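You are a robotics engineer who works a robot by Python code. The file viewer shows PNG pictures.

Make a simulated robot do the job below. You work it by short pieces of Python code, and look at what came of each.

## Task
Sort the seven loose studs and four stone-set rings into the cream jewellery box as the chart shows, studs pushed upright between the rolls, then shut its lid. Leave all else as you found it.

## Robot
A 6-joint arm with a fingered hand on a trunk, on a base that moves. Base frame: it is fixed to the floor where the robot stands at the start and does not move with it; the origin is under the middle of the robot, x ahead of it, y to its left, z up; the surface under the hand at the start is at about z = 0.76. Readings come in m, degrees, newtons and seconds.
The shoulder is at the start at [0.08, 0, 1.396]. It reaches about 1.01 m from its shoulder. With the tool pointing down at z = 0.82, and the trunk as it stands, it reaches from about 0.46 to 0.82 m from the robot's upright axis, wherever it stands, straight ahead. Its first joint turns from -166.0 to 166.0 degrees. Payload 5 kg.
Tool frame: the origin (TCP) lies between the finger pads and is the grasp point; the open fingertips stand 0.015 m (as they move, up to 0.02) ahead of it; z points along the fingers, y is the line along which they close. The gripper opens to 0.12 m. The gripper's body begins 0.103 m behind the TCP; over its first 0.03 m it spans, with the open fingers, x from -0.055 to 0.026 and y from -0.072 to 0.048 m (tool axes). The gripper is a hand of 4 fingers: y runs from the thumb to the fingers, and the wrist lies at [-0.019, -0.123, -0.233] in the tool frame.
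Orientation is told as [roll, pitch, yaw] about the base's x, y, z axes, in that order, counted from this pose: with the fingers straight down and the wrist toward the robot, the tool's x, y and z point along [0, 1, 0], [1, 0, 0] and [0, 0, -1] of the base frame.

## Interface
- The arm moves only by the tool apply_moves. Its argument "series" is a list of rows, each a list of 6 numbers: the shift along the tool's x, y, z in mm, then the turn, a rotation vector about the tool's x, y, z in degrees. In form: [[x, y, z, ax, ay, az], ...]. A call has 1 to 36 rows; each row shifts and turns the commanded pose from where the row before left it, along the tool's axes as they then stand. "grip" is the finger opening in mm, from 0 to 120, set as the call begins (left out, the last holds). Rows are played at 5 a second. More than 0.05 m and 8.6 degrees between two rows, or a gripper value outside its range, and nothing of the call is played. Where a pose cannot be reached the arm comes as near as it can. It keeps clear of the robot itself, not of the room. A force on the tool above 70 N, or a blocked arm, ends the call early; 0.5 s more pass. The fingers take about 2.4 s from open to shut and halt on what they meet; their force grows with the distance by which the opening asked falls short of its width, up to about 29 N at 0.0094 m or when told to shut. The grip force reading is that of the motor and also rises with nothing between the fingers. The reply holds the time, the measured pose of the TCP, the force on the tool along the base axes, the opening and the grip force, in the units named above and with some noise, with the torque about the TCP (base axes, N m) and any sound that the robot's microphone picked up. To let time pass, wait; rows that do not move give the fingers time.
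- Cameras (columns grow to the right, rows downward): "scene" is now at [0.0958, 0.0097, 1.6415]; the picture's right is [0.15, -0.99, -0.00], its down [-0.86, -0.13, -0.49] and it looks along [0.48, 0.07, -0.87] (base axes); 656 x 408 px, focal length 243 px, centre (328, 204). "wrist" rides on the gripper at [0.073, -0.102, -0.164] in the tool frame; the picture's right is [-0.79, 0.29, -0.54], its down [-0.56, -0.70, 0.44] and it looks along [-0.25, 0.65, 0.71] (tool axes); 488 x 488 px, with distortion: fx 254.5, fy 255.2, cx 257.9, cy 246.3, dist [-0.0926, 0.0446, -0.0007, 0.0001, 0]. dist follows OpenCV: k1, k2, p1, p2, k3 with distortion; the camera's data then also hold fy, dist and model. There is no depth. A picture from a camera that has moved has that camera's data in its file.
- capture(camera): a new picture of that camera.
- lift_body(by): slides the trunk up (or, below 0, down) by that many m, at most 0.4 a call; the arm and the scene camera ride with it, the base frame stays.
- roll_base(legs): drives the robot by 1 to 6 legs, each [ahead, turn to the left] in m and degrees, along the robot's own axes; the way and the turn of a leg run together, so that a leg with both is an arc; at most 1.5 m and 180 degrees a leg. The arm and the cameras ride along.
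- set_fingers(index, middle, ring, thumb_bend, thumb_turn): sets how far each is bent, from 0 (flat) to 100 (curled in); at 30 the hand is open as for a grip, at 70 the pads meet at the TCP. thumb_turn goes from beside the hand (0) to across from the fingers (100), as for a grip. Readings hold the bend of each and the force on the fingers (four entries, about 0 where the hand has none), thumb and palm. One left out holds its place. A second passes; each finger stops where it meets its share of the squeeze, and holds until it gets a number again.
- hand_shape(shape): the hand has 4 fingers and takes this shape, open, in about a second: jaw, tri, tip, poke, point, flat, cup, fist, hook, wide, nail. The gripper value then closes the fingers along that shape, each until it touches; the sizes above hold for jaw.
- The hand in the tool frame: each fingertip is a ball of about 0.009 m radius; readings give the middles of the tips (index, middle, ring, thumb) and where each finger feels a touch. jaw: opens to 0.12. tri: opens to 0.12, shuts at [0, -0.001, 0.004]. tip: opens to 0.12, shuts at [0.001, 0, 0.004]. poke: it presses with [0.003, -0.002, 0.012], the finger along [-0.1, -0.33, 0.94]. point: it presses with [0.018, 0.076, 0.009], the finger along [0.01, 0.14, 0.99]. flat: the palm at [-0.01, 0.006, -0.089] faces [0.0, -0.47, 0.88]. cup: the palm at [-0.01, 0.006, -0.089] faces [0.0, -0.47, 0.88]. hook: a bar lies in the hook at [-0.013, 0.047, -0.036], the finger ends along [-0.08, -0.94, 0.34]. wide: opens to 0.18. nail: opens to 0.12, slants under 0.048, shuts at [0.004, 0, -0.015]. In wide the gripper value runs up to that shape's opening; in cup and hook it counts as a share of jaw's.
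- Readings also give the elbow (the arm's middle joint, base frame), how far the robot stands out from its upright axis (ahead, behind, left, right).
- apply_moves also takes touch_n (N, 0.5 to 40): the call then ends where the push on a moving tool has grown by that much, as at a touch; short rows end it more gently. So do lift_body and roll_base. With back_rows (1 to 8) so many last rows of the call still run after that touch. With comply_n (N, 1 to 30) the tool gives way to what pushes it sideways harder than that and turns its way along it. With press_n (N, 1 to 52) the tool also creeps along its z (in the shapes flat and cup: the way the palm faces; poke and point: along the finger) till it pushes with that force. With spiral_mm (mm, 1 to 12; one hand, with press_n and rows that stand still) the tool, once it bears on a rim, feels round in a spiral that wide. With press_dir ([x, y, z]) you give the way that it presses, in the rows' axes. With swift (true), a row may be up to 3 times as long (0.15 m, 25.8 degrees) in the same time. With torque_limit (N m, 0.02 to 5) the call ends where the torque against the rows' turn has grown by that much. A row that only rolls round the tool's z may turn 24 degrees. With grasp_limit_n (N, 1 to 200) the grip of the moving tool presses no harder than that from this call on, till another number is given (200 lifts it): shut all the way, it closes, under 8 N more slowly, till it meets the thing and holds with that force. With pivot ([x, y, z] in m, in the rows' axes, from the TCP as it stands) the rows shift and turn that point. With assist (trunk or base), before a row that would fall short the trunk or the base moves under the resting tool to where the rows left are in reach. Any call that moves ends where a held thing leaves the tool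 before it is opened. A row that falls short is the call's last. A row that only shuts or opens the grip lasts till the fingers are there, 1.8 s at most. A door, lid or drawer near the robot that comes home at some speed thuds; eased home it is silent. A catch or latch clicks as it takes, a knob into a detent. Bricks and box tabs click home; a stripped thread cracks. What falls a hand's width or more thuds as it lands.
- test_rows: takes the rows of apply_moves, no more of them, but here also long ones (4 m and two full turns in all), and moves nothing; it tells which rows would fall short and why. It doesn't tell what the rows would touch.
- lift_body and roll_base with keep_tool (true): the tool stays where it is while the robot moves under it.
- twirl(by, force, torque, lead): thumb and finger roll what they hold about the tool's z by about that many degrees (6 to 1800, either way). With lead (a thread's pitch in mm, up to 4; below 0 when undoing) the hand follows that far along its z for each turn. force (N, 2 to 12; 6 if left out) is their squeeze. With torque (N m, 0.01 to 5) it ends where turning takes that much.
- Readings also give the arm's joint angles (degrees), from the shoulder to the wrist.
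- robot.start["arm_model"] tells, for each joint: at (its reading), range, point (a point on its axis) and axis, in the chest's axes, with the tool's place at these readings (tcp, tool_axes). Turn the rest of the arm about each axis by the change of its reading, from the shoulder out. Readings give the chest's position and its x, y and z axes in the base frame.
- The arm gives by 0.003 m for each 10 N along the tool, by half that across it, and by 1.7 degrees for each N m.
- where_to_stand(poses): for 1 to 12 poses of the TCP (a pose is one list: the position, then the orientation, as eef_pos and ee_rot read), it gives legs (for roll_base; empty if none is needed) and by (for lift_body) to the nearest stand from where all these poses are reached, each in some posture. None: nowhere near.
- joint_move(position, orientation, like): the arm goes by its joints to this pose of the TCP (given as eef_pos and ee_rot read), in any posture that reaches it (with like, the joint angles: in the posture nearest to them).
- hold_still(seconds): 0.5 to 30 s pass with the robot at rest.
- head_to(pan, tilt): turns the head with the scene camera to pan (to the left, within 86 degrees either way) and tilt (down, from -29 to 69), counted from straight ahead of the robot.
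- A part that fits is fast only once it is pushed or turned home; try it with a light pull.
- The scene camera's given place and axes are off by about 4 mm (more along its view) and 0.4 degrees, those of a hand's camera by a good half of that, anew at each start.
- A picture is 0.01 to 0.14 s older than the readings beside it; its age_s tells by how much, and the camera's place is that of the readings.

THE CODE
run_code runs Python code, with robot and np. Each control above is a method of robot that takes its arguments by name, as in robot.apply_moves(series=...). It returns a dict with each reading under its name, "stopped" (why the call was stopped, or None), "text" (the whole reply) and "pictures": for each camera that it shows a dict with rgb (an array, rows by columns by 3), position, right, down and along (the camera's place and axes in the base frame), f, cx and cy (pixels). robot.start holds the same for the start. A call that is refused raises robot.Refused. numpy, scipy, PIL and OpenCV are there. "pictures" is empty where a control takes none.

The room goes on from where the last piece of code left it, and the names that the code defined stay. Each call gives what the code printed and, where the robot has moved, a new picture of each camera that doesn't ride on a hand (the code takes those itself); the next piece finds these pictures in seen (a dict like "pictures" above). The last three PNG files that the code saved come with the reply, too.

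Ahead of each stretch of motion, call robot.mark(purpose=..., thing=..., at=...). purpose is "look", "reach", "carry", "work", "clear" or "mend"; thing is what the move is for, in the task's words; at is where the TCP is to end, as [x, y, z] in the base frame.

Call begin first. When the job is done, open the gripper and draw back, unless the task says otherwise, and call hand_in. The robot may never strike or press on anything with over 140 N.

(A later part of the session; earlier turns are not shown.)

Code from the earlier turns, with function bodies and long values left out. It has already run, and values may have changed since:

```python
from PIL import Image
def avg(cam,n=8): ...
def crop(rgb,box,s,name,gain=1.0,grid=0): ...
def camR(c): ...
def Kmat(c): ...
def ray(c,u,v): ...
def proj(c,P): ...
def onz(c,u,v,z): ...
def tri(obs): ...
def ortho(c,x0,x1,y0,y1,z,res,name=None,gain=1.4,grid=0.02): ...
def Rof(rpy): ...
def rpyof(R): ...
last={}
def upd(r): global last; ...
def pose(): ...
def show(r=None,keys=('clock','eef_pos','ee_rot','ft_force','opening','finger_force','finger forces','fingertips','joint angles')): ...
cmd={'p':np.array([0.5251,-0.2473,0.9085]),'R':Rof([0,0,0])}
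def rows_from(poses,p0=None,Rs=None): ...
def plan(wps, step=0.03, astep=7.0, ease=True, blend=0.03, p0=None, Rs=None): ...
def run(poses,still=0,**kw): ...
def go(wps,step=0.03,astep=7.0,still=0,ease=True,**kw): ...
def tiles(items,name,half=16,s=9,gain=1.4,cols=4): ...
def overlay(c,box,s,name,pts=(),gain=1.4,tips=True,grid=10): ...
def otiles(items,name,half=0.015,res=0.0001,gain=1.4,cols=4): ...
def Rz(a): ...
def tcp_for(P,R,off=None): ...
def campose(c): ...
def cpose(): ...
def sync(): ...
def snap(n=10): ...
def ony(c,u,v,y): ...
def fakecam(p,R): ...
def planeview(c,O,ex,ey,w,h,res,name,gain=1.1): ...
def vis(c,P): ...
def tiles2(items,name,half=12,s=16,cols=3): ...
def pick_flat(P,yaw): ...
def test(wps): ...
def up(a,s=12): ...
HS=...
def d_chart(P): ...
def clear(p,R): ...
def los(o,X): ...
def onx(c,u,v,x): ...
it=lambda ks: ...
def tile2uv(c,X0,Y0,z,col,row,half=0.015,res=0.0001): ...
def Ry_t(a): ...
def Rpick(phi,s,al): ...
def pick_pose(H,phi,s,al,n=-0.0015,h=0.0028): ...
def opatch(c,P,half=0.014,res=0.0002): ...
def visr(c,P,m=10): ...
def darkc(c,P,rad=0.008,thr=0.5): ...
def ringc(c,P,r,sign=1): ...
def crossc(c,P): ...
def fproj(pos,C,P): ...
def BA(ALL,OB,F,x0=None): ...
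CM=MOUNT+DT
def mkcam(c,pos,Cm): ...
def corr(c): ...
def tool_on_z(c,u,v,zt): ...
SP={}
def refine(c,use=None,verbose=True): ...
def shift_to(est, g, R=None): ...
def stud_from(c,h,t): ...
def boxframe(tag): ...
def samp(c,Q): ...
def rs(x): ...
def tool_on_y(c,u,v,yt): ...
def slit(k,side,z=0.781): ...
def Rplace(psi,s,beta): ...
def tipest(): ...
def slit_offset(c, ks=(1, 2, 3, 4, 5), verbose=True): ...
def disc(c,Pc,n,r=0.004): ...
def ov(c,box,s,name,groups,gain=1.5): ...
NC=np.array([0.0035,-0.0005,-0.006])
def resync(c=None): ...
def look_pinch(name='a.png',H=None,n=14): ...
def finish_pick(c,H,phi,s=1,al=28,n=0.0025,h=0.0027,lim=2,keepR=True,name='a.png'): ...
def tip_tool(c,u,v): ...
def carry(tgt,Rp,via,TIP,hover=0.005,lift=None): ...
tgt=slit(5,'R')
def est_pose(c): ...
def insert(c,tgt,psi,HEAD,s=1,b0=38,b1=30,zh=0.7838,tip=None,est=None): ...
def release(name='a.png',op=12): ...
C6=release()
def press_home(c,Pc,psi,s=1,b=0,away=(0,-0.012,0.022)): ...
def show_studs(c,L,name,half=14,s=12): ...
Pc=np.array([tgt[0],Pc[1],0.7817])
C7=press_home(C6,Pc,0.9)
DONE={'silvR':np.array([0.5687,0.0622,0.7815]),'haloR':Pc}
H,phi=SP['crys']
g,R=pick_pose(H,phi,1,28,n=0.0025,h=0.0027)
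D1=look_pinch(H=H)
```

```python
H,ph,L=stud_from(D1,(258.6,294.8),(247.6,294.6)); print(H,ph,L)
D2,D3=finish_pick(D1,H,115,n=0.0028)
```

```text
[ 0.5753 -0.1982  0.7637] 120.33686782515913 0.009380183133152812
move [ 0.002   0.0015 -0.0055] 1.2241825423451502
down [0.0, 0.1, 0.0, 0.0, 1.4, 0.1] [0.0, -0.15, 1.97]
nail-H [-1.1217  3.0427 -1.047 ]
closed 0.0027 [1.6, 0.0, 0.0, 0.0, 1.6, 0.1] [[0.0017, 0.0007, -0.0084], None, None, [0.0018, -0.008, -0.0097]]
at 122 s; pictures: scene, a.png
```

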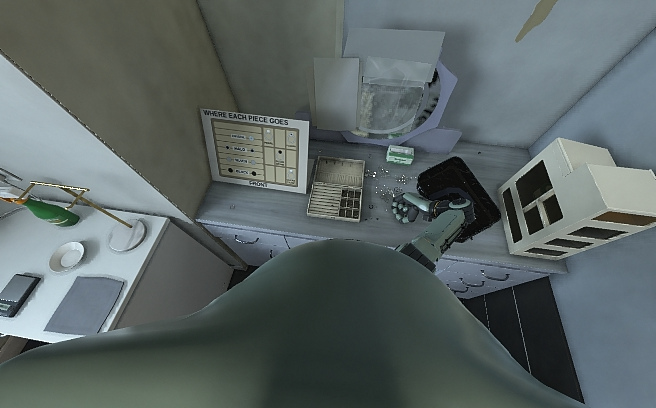

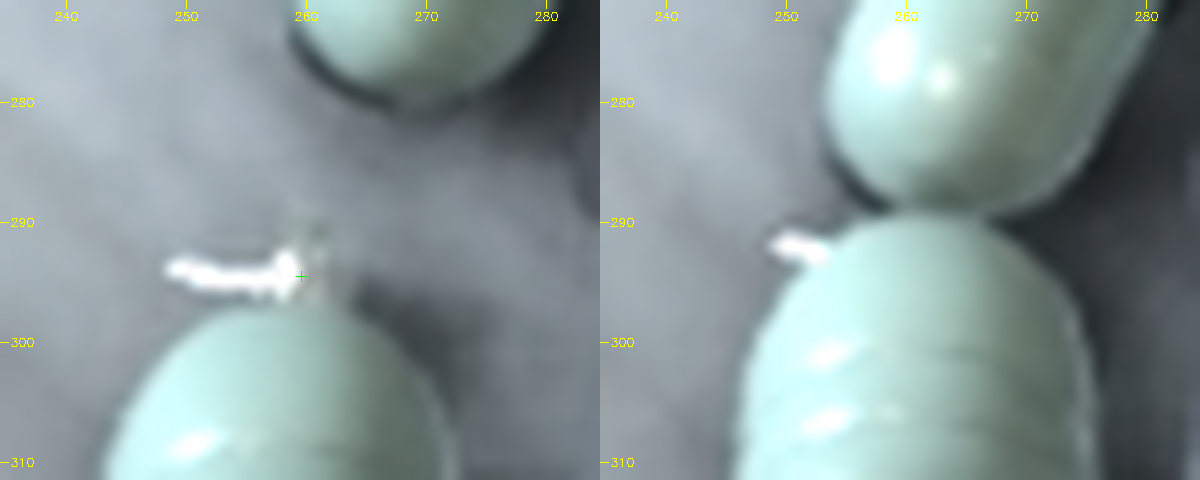

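```python
TIP=tip_tool(D3,248.7,291.7); print(TIP)
cmd['p']=D2['tp'].copy()-[0,0,0.0006]; cmd['R']=D2['tR'].copy()
tgt=slit(7,'R'); Rp=Rplace(0.9,1,38)
robot.mark(purpose='carry',thing='crystal stud',at=list(tgt-Rp@TIP-[0,0,0.004]))
carry(tgt,Rp,[([0.60,-0.07,0.83],Rof([0,0,12]))],TIP,hover=0.007)
def look_slit(tgt,name='a.png',ks=(1,2,3,4,5,6,7)):
    c=corr(snap(16)); print('tip',c['tp']+c['tR']@TIP,np.array(last['eef_pos'])+Rof(last['ee_rot'])@TIP,tgt); print([(k,round(a-b,1)) for k,t,a,b in slit_offset(c,ks)],last['fingertips'][0],last['fingertips'][3])
    overlay(c,(225,270,280,315),18,name,tips=False,pts=[tgt+[0,y,-0.001] for y in(-0.01,0,0.01)],gain=1.4); return c
D4=look_slit(tgt)
```

```text
[ 0.0071 -0.0004 -0.0012]
0.0005 [1.4, 0.1, 0.1, 0.0, 1.4, 0.1] [[0.0042, -0.0004, -0.0105], None, None, [0.0034, -0.0072, -0.0072]]
tip [0.6296 0.0627 0.7867] [0.63   0.0622 0.7866] [0.6305 0.0623 0.781 ]
[(1, np.float64(0.6)), (2, np.float64(0.0)), (3, np.float64(0.1)), (4, np.float64(0.4)), (5, np.float64(0.3)), (6, np.float64(0.4)), (7, np.float64(0.2))] [0.0057, 0.0071, -0.0157] [0.0024, -0.0127, -0.0169]
at 125 s; pictures: scene, a.png
```

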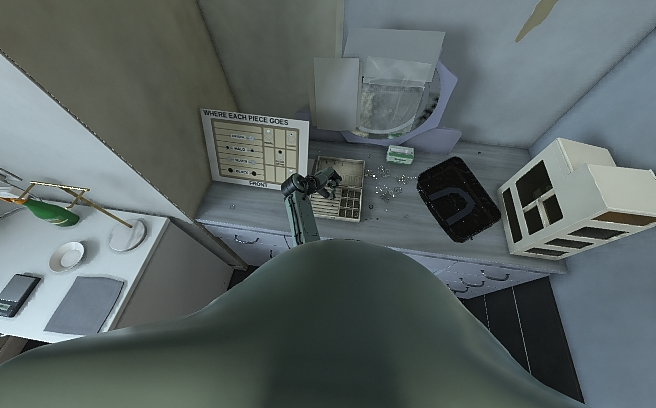

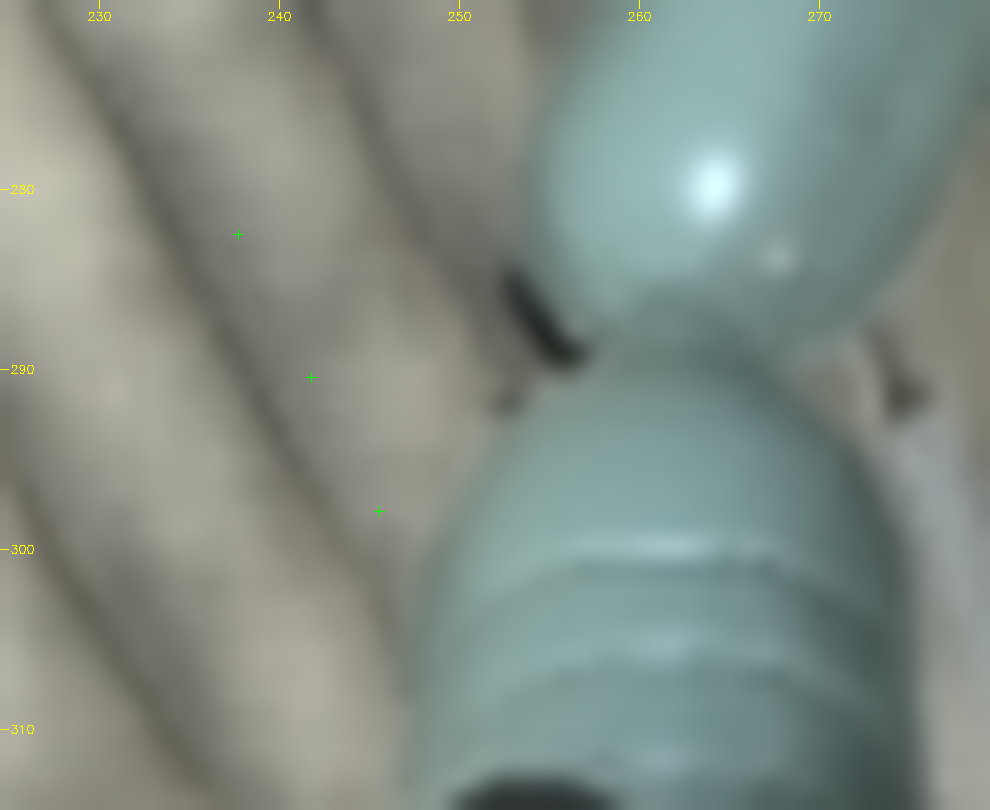

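```python
def enh(c,box,s,name,k=4):
    a=np.asarray(c['rgb'],np.float32)[box[1]:box[3],box[0]:box[2]]; m=np.median(a[:, :a.shape[1]//2],axis=(0,1))
    d=dict(c); full=(np.asarray(c['rgb'],np.float32)-m)*k+128; crop(full,box,s,name,1.0,5)
D4=corr(snap(40)); enh(D4,(238,280,266,303),34,'a.png')
```

```text
at 125 s; pictures: a.png
```

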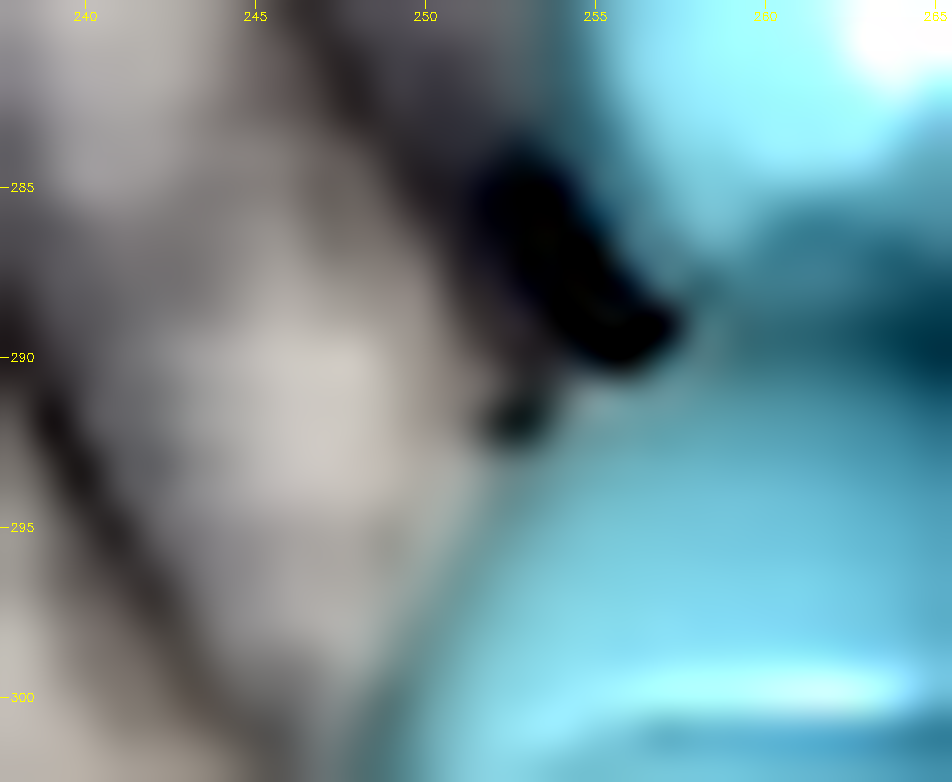

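```python
def post_dir(c,u,v,Hd,L=0.0094):
    d=c['tR'].T@ray(c,u,v); o=CM-Hd; b=o@d; disc_=b*b-(o@o-L*L)
    if disc_<0: t=[-b]
    else: t=[-b+np.sqrt(disc_),-b-np.sqrt(disc_)]
    return [((CM+d*x),(CM+d*x-Hd)/np.linalg.norm(CM+d*x-Hd)) for x in t]
for Hd in ([0.003,-0.0035,-0.0085],[0.002,-0.003,-0.008]):
    for uv in ((250.8,292),(248.7,291.7)):
        tp_,dv=post_dir(D4,*uv,np.array(Hd))[0]; print(Hd,uv,tp_,dv,D4['tR']@dv)
```

```text
[0.003, -0.0035, -0.0085] (250.8, 292) [ 0.005   0.0009 -0.0005] [0.2177 0.4719 0.8543] [ 0.4753 -0.3447 -0.8094]
[0.003, -0.0035, -0.0085] (248.7, 291.7) [ 0.0069 -0.     -0.0007] [0.4178 0.3678 0.8308] [ 0.3663 -0.1756 -0.9138]
[0.002, -0.003, -0.008] (250.8, 292) [ 0.0049  0.0012 -0.0001] [0.3076 0.4446 0.8413] [ 0.4458 -0.2667 -0.8545]
[0.002, -0.003, -0.008] (248.7, 291.7) [ 0.0069  0.     -0.0006] [0.5186 0.3235 0.7914] [ 0.3192 -0.0731 -0.9448]
at 125 s; pictures: none, as the robot has not moved
```

```python
TIP=np.array([0.0056,0.0005,-0.0003]); HEAD=np.array([0.003,-0.0033,-0.0085])
off=cmd['p']-est_pose(D4); dR=cmd['R']@D4['tR'].T
robot.mark(purpose='work',thing='crystal stud',at=list(tgt-[0,0,0.005]-Rplace(0.9,1,25)@TIP))
ps=[]
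for b,z,dx in((33,0.785,0),(28,0.7825,0),(25,0.780,0),(25,0.778,0.0002),(25,0.7765,0.0008),(25,0.7755,0.0016)):
    Rb=Rplace(0.9,1,b); ps.append((np.array([tgt[0]+dx,tgt[1],z])-Rb@TIP+off,dR@Rb))
r=run(ps,still=3); print(r['opening'],r['finger forces'],r.get('touch'),r.get('mean force'))
D5=look_slit(tgt)
```

```text
0.0007 [5.6, 0.0, 0.1, 0.0, 2.5, 0.0] [[0.0066, 0.0045, -0.0079], None, None, [0.003, -0.0072, -0.0075]] [-0.95, -0.3, 3.57]
tip [0.6325 0.0614 0.7764] [0.6337 0.0625 0.7775] [0.6305 0.0623 0.781 ]
[(1, np.float64(0.0)), (2, np.float64(-0.6)), (3, np.float64(-0.7)), (4, np.float64(-0.4)), (5, np.float64(-0.8)), (6, np.float64(-0.7)), (7, np.float64(-0.3))] [0.0057, 0.0071, -0.0157] [0.0024, -0.0127, -0.0169]
at 127 s; pictures: scene, a.png
```

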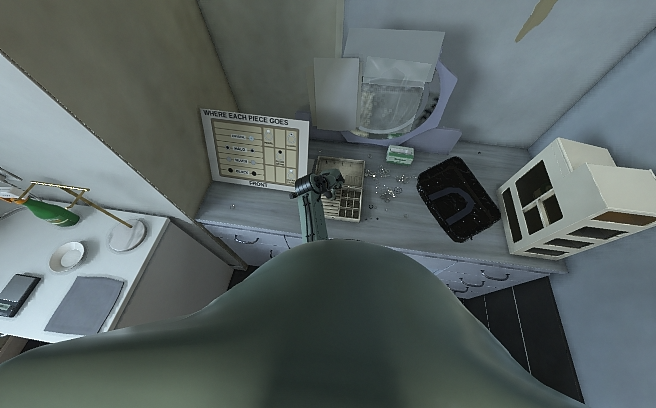

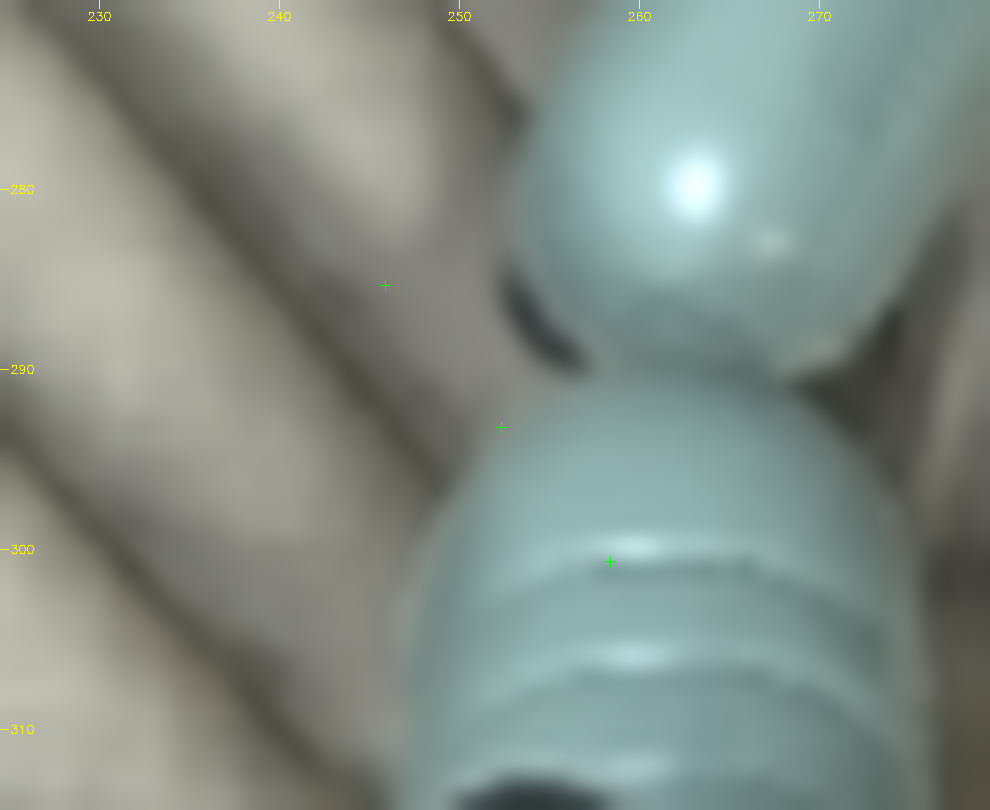

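```python
robot.mark(purpose='clear',thing='crystal stud',at=list(cmd['p']+[0,0,0.006]))
D6=release(op=14); print([(k,round(a-b,1)) for k,t,a,b in slit_offset(D6,(3,4,5,6,7))]); enh(D6,(240,280,270,305),30,'b.png',k=2.5)
```

```text
0.017 [2.2, 0.1, 0.1, 0.0, 0.1, 0.0]
[(3, np.float64(-0.9)), (4, np.float64(-0.8)), (5, np.float64(-1.3)), (6, np.float64(-1.4)), (7, np.float64(-1.6))]
at 129 s; pictures: scene, a.png, b.png
```

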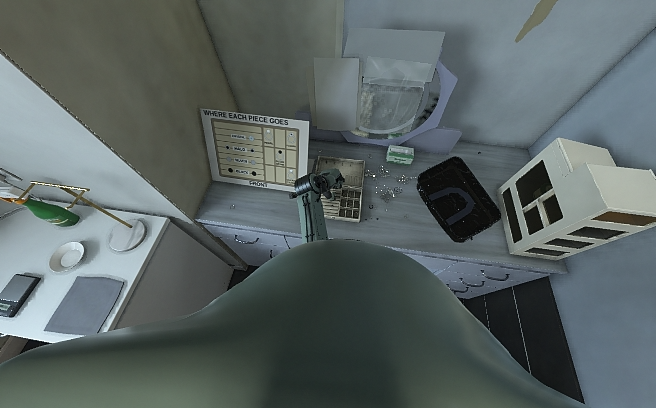

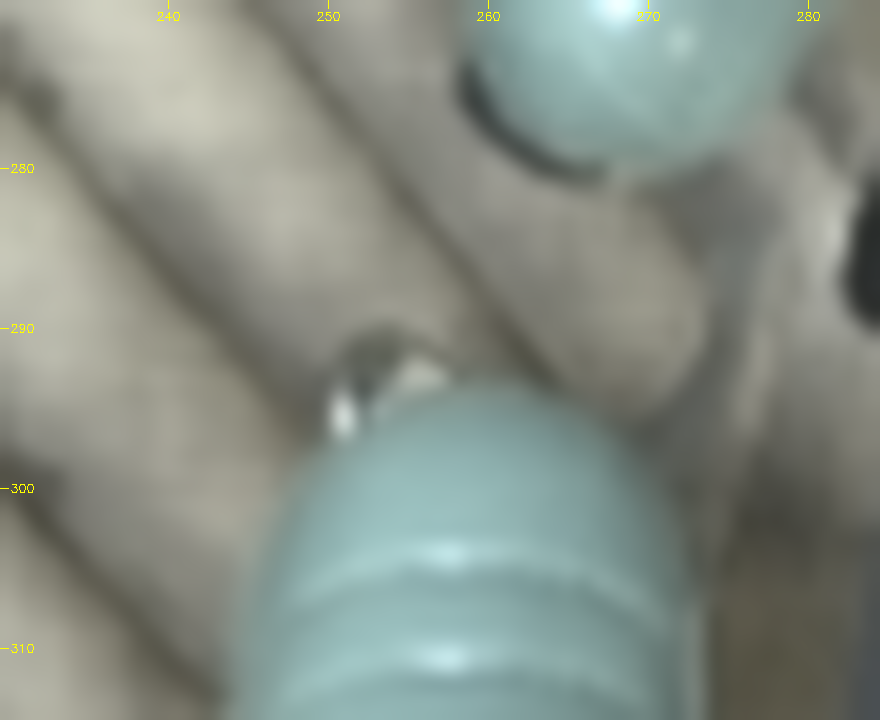

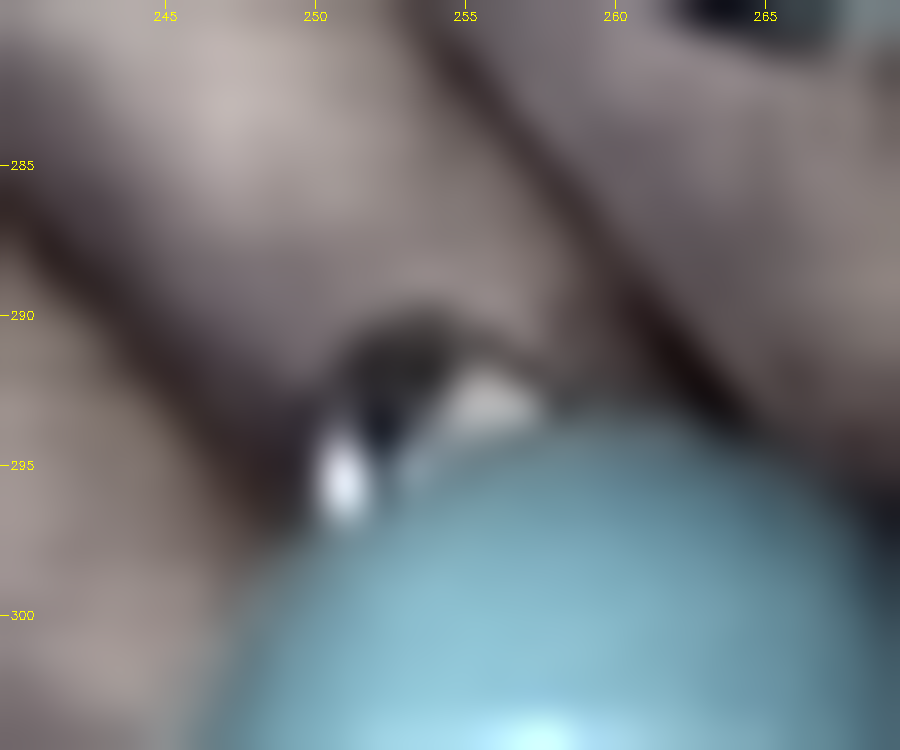

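```python
Pc=onx(D6,254.3,294.8,tgt[0]-0.0015); print(Pc); Pc=np.array([tgt[0],Pc[1],0.7817])
off=cmd['p']-est_pose(D6); dR=cmd['R']@D6['tR'].T; Rv=Rof([0,0,0.9])
robot.mark(purpose='work',thing='crystal stud',at=list(Pc-Rv@NC))
run([(cmd['p']+[0,0,0.004],cmd['R']),(cmd['p']+[0,0,0.009],cmd['R'])])
go([(Pc+[0,0,0.017]-Rv@NC+off,dR@Rv)],step=0.01,astep=7,grip=0,grasp_limit_n=2,still=2)
D7=refine(snap(14)); print([(k,round(a-b,1)) for k,t,a,b in slit_offset(D7,(3,4,5,6,7))],D7['tp']+D7['tR']@NC)
show_studs(D7,list(DONE.values())+[Pc],'a.png',s=15)
```

```text
[0.629  0.0635 0.782 ]
refine ['bd', 'bh', 'c00', 'c01'] [ 0.07 -0.22  0.39] [ 0.1 -0.   0.1  0.1  0.  -0.  -0.1 -0.1]
[(3, np.float64(0.2)), (4, np.float64(0.4)), (5, np.float64(0.4)), (6, np.float64(0.2)), (7, np.float64(0.2))] [0.6312 0.0635 0.7991]
at 132 s; pictures: scene, a.png
```

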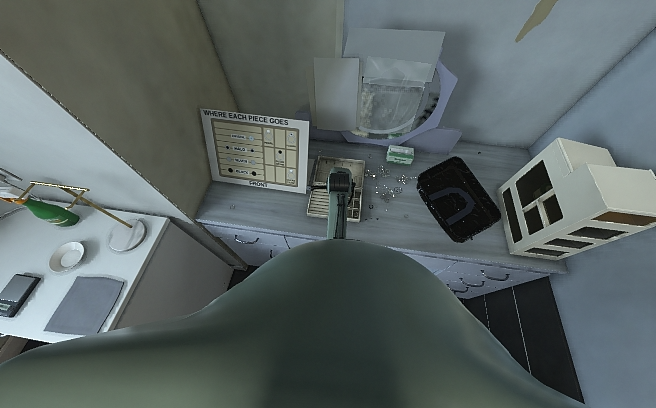

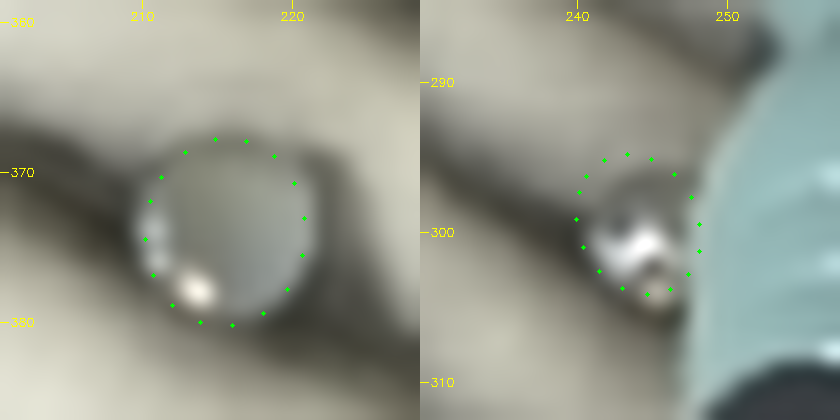

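```python
def press_from_above(c,Pc,away=(0,-0.012,0.022)):
    t=cmd['p']+(np.array([Pc[0],Pc[1],0.7815])-(c['tp']+c['tR']@NC)); Rc=cmd['R']
    run([(t+[0,0,z],Rc) for z in(0.011,0.006)])
    r=run([(t+[0,0,z],Rc) for z in(0.004,0.0025,0.001,-0.0002,-0.0014,-0.0026)],touch_n=2.5); print(r['ft_force'],r['finger forces'])
    cp=corr(snap(4)); print('nail at',cp['tp']+cp['tR']@NC,np.array(last['eef_pos'])+Rof(last['ee_rot'])@NC)
    p0=cmd['p'].copy(); Rc=cmd['R']
    go([(p0+[0,0,0.008],Rc),(p0+np.array(away),Rc)],step=0.008,still=1)
    return refine(snap(14))
Pc=np.array([0.6305,0.0625,0.7817])
D8=press_from_above(D7,Pc); DONE['crys']=Pc
show_studs(D8,DONE.values(),'a.png',s=15)
```

```text
STOP stopped in row 6: the force on the tool changed by as much as was asked; the commanded pose now lies on the row's line, as far along as the tool got
[0.2, -0.5, 0.3] [0.0, 0.0, 0.0, 0.0, 0.1, 0.0]
nail at [0.63   0.0606 0.7827] [0.6309 0.0623 0.782 ]
refine ['bd', 'bh', 'c00', 'c01'] [-0.43  0.16 -0.39] [ 0.   0.2 -0.1  0.   0.1  0.  -0.1 -0.1]
at 135 s; pictures: scene, a.png
```

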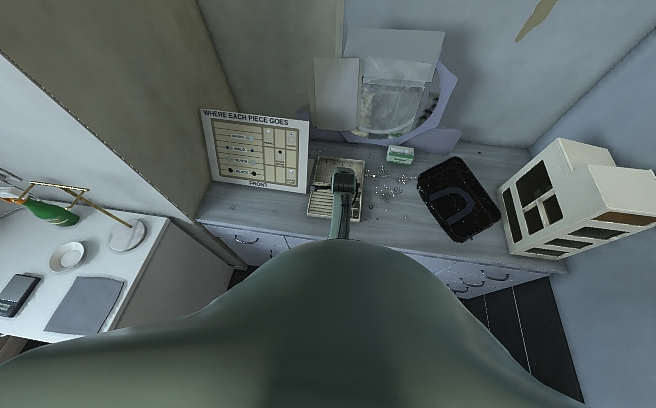

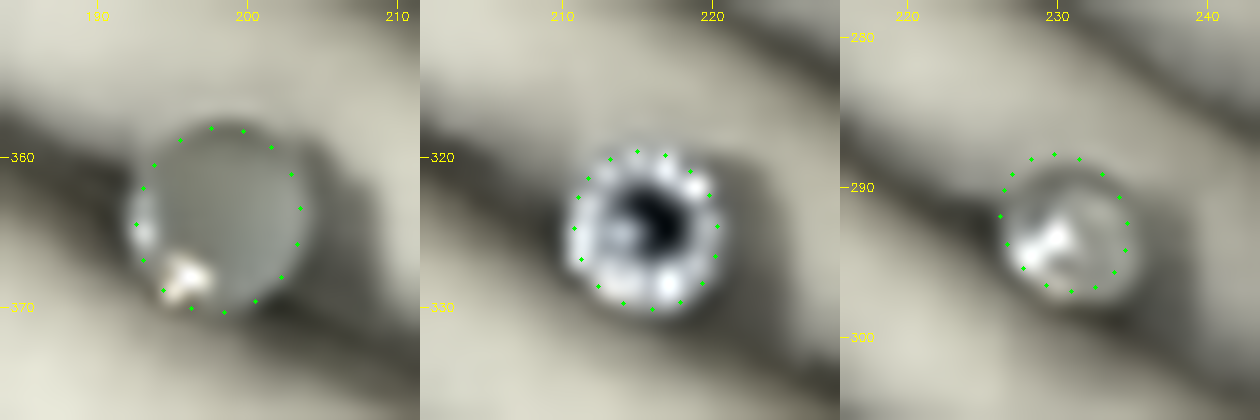

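```python
resync(D8)
H,phi=SP['halo1']; g,R=pick_pose(H,phi,1,28,n=0.0025,h=0.0027)
wps=[([0.615,-0.03,0.83],Rof([0,0,-50])@Ry_t(8)),([0.595,-0.13,0.82],Rof([0,0,-115])@Ry_t(22)),(g+[0,0,0.03],R),(g+[0,0,0.005],R)]
ps=plan(wps,step=0.03,astep=7.5); print(len(ps)); tt=robot.test_rows(series=rows_from(ps))['text']; print(tt)
if tt.startswith('every row'):
    robot.mark(purpose='reach',thing='halo stud',at=list(g))
    r=run(ps,grip=20,still=3); show(); E1=look_pinch(H=H)
```

```text
22
every row is in reach
fingertips at the last pose, as now bent (base frame): [[0.587, -0.163, 0.776], [0.571, -0.128, 0.809], [0.559, -0.107, 0.807], [0.597, -0.15, 0.777]]
stopped: None {'clock': 140.5, 'eef_pos': [0.5922, -0.1596, 0.7609], 'ee_rot': [28.1, 0.0, -140.6], 'ft_force': [-0.1, -0.3, 0.0], 'opening': 0.0193, 'finger_force': 0.1, 'finger forces': [0.0, 0.0, 0.0, 0.0, 0.0, 0.1], 'fingertips': [[0.0034, 0.0192, -0.0143], [-0.0109, -0.004, -0.0566], [-0.0332, -0.0079, -0.0651], [0.0024, -0.0196, -0.0157]], 'joint angles': [-1.8, 22.8, 0.0, 60.6, -42.4, -99.4, 150.9]}
refine ['b1', 'bd', 'c01', 'r2'] [ 1.41 -1.25 -0.76] [ 0.1  0.1  0.1 -0.2 -0.5  0.2  0.1 -0.3]
nail [ 0.5942 -0.161   0.768 ] [  28.1551    0.0402 -140.6152]
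at 141 s; pictures: scene, a.png
```

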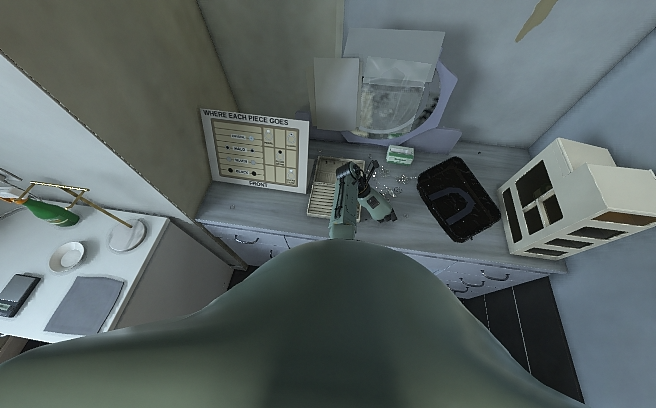

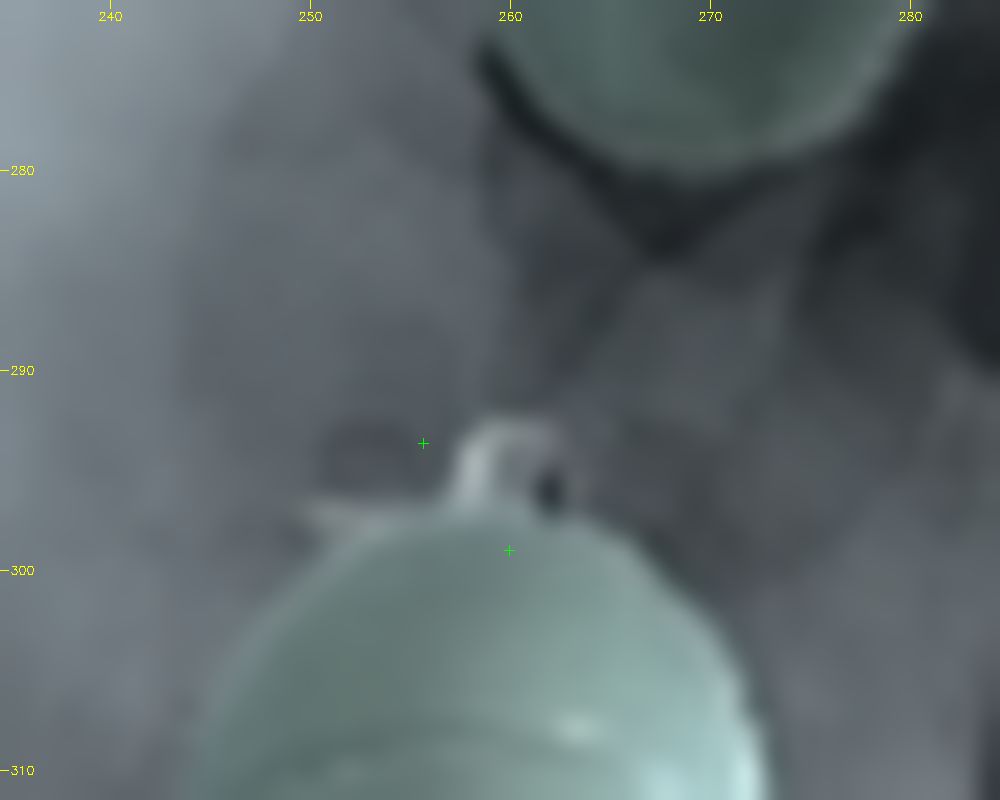

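```python
H,ph,L=stud_from(E1,(259.7,297.5),(249.3,297.0)); print(H,ph,L)
E2,E3=finish_pick(E1,H,-49,n=0.0025,h=0.0032)
```

```text
[ 0.5915 -0.1584  0.7637] -46.64928721807205 0.00892043197145107
move [-0.001   0.0008 -0.0048] 1.623176222301639
down [0.0, 0.1, 0.0, 0.0, 0.0, 0.0] [0.47, -0.15, -0.14]
nail-H [ 2.3572 -2.8105 -0.0997]
closed 0.0017 [2.0, 0.1, 0.1, 0.0, 2.2, 0.1] [[0.0005, 0.0021, -0.0075], None, None, [0.0017, -0.006, -0.0082]]
at 143 s; pictures: scene, a.png
```

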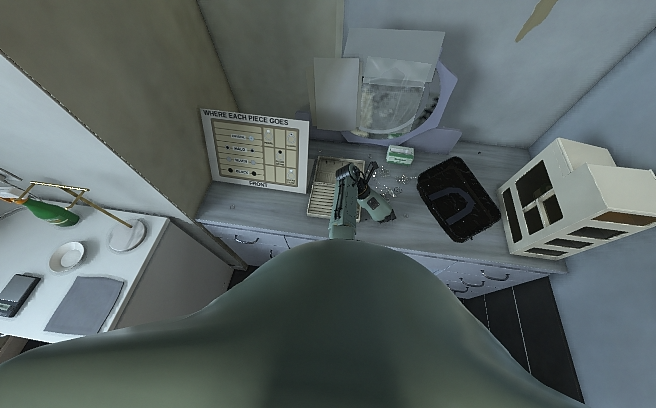

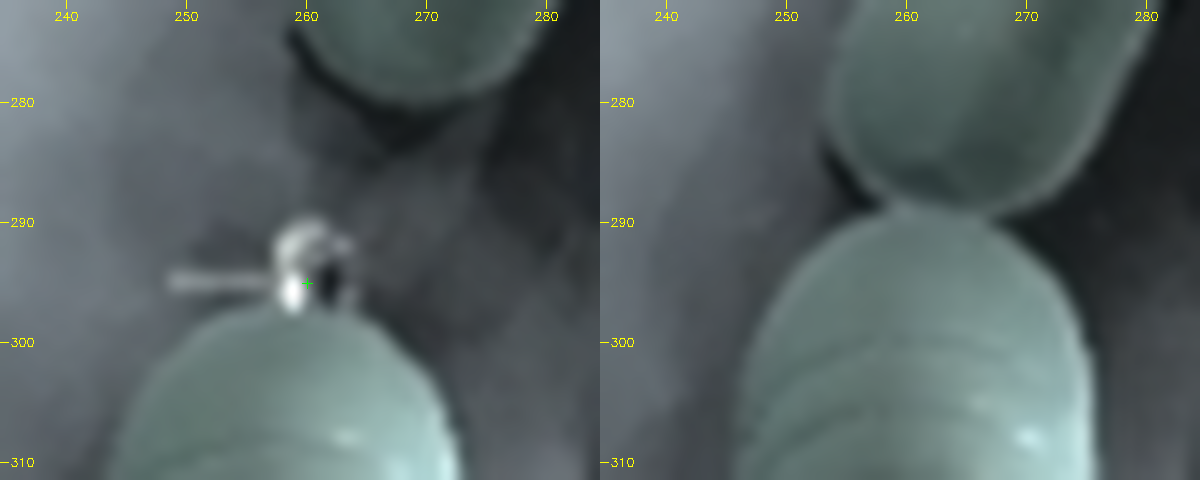

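```python
enh(E3,(238,280,266,303),20,'b.png',k=4)
TIP=np.array([0.0068,-0.0018,-0.0007])
cmd['p']=E2['tp'].copy(); cmd['R']=E2['tR'].copy()
tgt=slit(5,'L')+[0,-0.002,0]; Rp=Rplace(10,1,35)
via=[([0.595,-0.09,0.835],Rof([0,0,-95])@Ry_t(14)),([0.59,0.03,0.84],Rof([0,0,-30])@Ry_t(-12))]
g=tgt-Rp@TIP
print(test([(cmd['p']+[0,0,0.035],cmd['R'])]+via+[(g+[0,0,0.028],Rp),(g,Rp)]))
print([round(min(d_chart(np.array(p)+Rr@np.array(c))-rad for c,rad in HS),3) for p,Rr in via+[(g+[0,0,0.028],Rp),(g,Rp)]])
pl=plan([(cmd['p']+[0,0,0.035],cmd['R'])]+via+[(g+[0,0,0.028],Rp),(g,Rp)]); print(min(min(d_chart(np.array(p)+Rr@np.array(c))-rad for c,rad in HS) for p,Rr in pl))
```

```text
every row is in reach
fingertips at the last pose, as now bent (base frame): [[0.605, 0.134, 0.793], [0.591, 0.144, 0.839], [0.589, 0.131, 0.86], [0.584, 0.129, 0.796]]
[np.float64(0.191), np.float64(0.147), np.float64(0.025), np.float64(0.011)]
0.01067224659543933
at 143 s; pictures: scene, b.png
```

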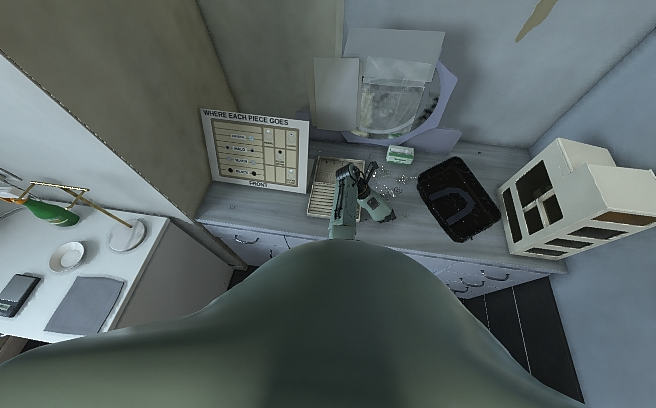

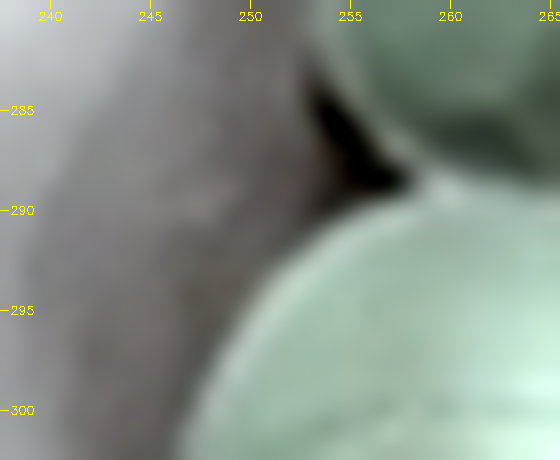

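```python
robot.mark(purpose='carry',thing='halo stud',at=list(g-[0,0,0.004]))
carry(tgt,Rp,via,TIP,hover=0.007); show()
E4=look_slit(tgt); E4=corr(snap(30)); enh(E4,(238,280,266,303),24,'b.png',k=4); crop(E4['rgb'],(0,0,488,488),2,'c.png',1.2,40)
```

```text
0.0018 [1.8, 0.1, 0.1, 0.0, 1.7, 0.0] [[0.001, 0.0007, -0.0075], None, None, [0.0019, -0.0058, -0.0071]]
stopped: None {'clock': 149.1, 'eef_pos': [0.5994, 0.1189, 0.7905], 'ee_rot': [-34.8, -0.7, 10.0], 'ft_force': [0.7, -0.7, -1.0], 'opening': 0.0018, 'finger_force': 1.4, 'finger forces': [1.8, 0.1, 0.1, 0.0, 1.7, 0.0], 'fingertips': [[0.0053, 0.0084, -0.015], [-0.011, -0.004, -0.0604], [-0.0333, -0.0076, -0.0693], [0.003, -0.0127, -0.0153]], 'joint angles': [-29.6, 7.2, 0.0, 88.5, -42.6, -69.3, 13.7]}
tip [0.5961 0.1257 0.7877] [0.5966 0.1245 0.7872] [0.5986 0.1232 0.781 ]
[(1, np.float64(1.3)), (2, np.float64(1.3)), (3, np.float64(1.4)), (5, np.float64(1.0)), (6, np.float64(1.3))] [0.0053, 0.0084, -0.015] [0.003, -0.0127, -0.0153]
at 149 s; pictures: scene, a.png, b.png, c.png
```

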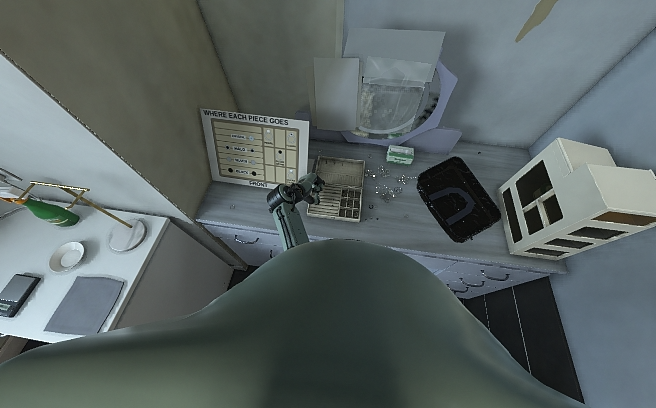

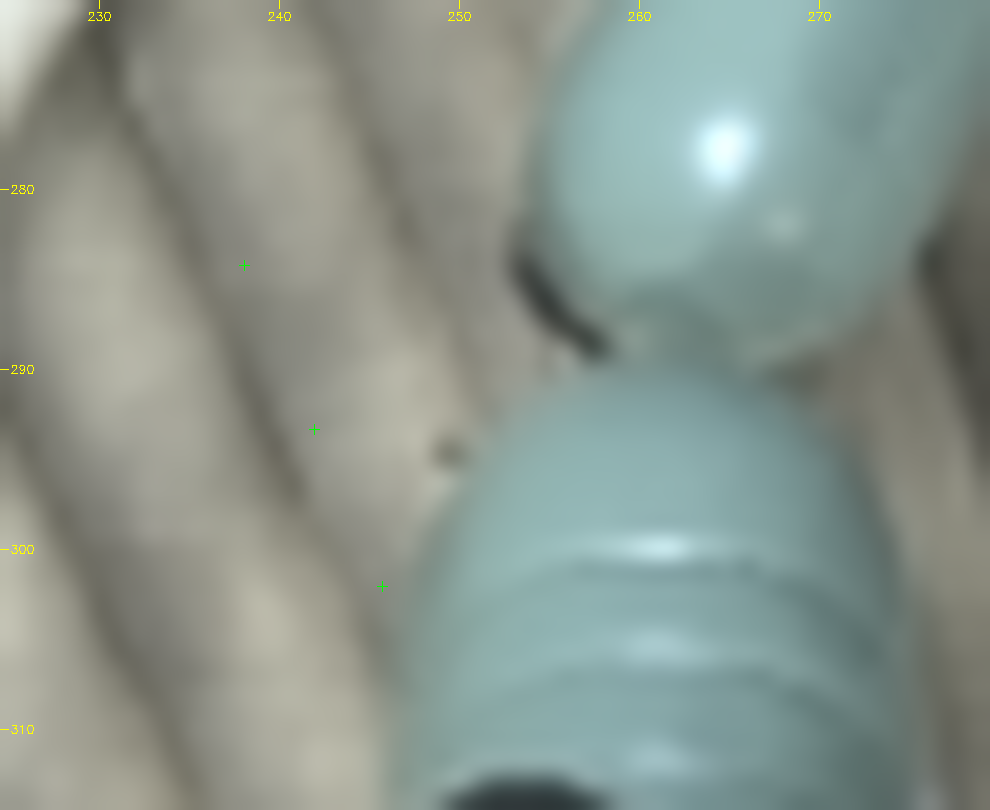

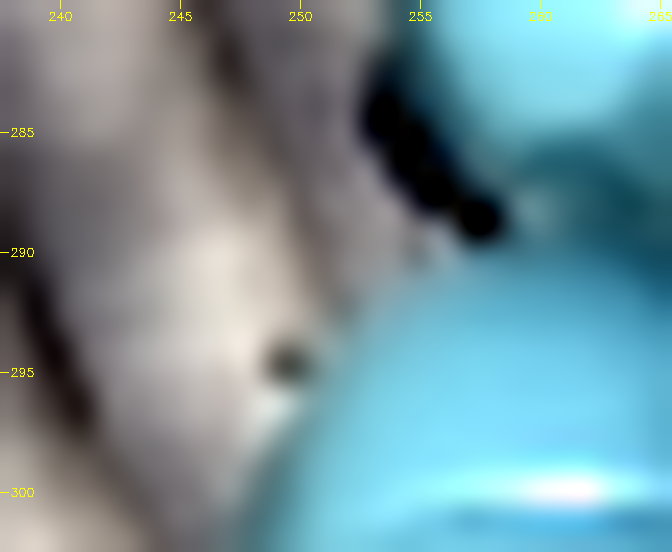

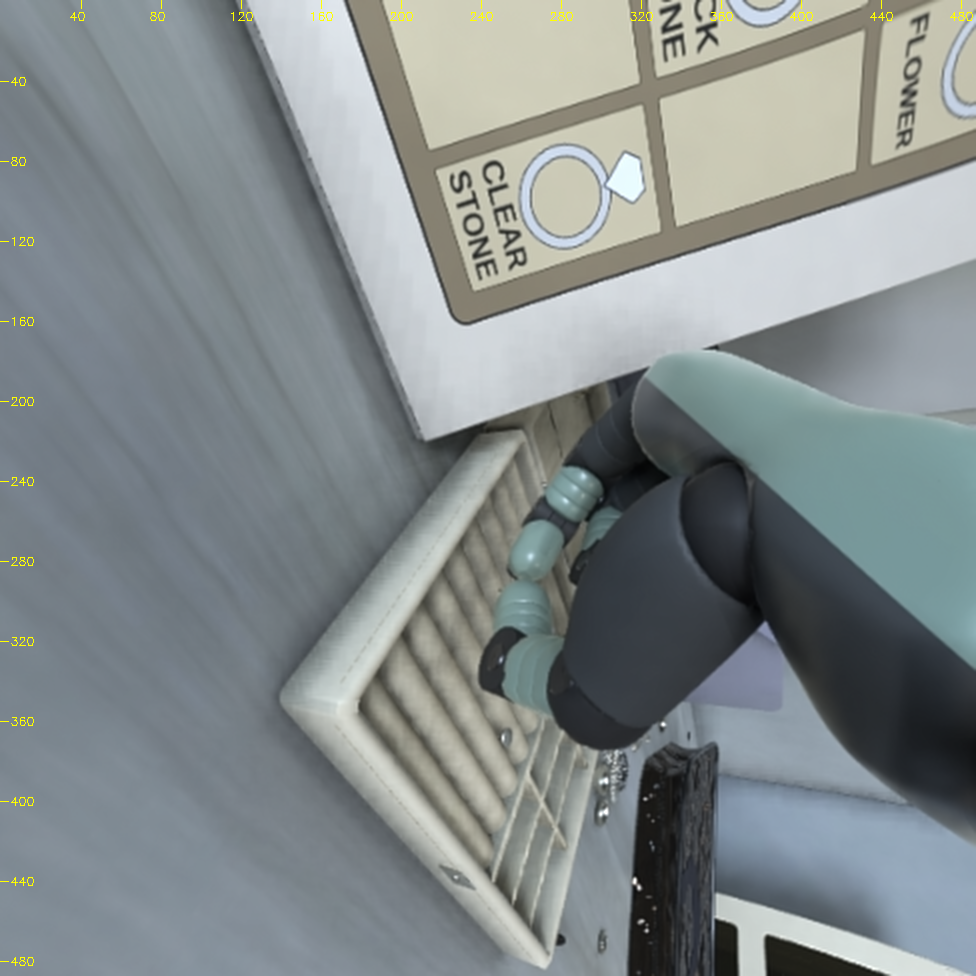

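```python
HEAD=np.array([0.0013,-0.0021,-0.0075]); tp_,dv=post_dir(E4,248.6,294.6,HEAD,0.0093)[0]; print(tp_,dv,E4['tR']@dv); TIP=tp_
robot.mark(purpose='work',thing='halo stud',at=list(tgt+[0,0,0.003]-Rplace(10,1,30)@HEAD))
E5=insert(E4,tgt,10,HEAD,b0=35,b1=30,zh=0.7850,est=est_pose(E4)-[0.0004,0,0.0003])
E5=look_slit(tgt)
```

```text
[ 0.0055 -0.0015  0.0008] [0.4559 0.0684 0.8874] [ 0.0999 -0.1177 -0.988 ]
[2.0, 0.0, 0.0, 0.0, 1.8, 0.0] [[0.0026, 0.0037, -0.0064], None, None, [0.0009, -0.0073, -0.0076]] [-0.07, -0.31, 0.95]
head [0.5986 0.1222 0.7857] [0.6003 0.1231 0.7866]
tip [0.5993 0.1218 0.7765] [0.601  0.1227 0.7774] [0.5986 0.1232 0.781 ]
[(1, np.float64(0.3)), (2, np.float64(0.0))] [0.0053, 0.0084, -0.015] [0.003, -0.0127, -0.0153]
at 151 s; pictures: scene, a.png
```

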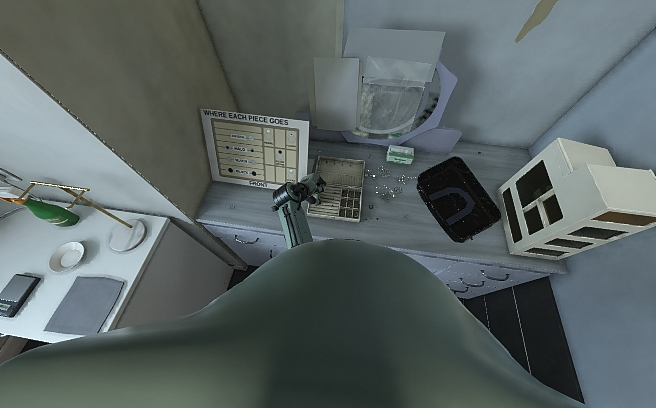

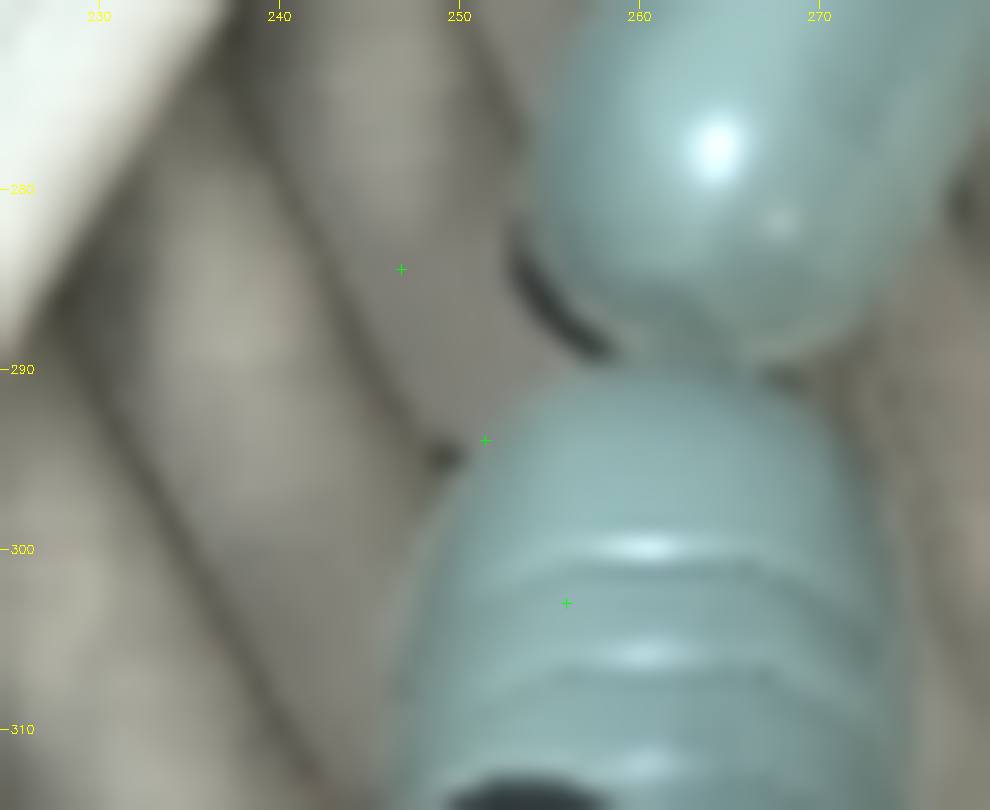

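```python
r=run([(cmd['p']-[0.0003,0,0.0009],cmd['R'])],still=1); print(r['finger forces'],r['ft_force'])
robot.mark(purpose='clear',thing='halo stud',at=list(cmd['p']+[0,0,0.006]))
E6=release(op=12)
```

```text
[3.6, 0.0, 0.0, 0.0, 2.2, 0.1] [0.0, -0.2, 1.5]
0.013 [0.1, 0.0, 0.0, 0.0, 0.0, 0.0]
at 154 s; pictures: scene, a.png
```

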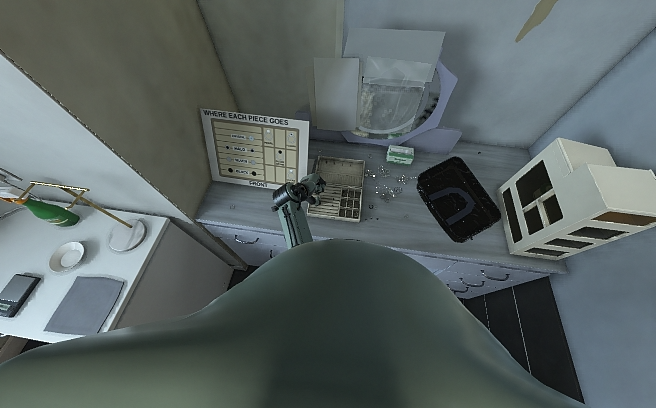

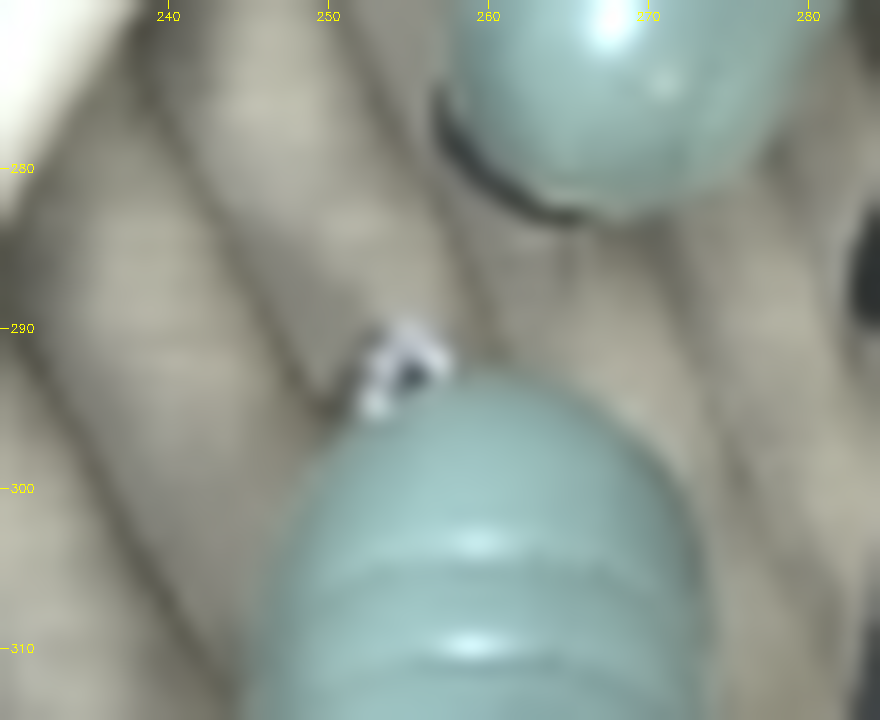

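```python
Pc=onx(E6,254.5,294.3,tgt[0]); print(Pc); Pc=np.array([tgt[0],Pc[1],0.7817])
robot.mark(purpose='work',thing='halo stud',at=list(Pc-Rof([0,0,0.9])@NC))
E7=press_home(E6,Pc,0.9,away=(-0.004,-0.025,0.025)); DONE['haloL']=Pc
show_studs(E7,DONE.values(),'a.png',s=15); crop(E7['rgb'],(0,0,488,488),2,'c.png',1.2,40)
```

```text
[0.5986 0.1239 0.7814]
STOP stopped in row 6: the force on the tool changed by as much as was asked; the commanded pose now lies on the row's line, as far along as the tool got
[0.4, 0.2, 0.5] [0.0, 0.0, 0.1, 0.0, 0.1, 0.0]
nail at [0.5989 0.1235 0.7813] [0.6001 0.1227 0.7812]
refine ['b1', 'b2', 'bh', 'c01', 'r2'] [ 0.04  0.18 -0.6 ] [-1.6 -0.5 -0.  -0.4  0.2  0.3  0.1  0.2  0.2  0.3]
at 160 s; pictures: scene, a.png, c.png
```

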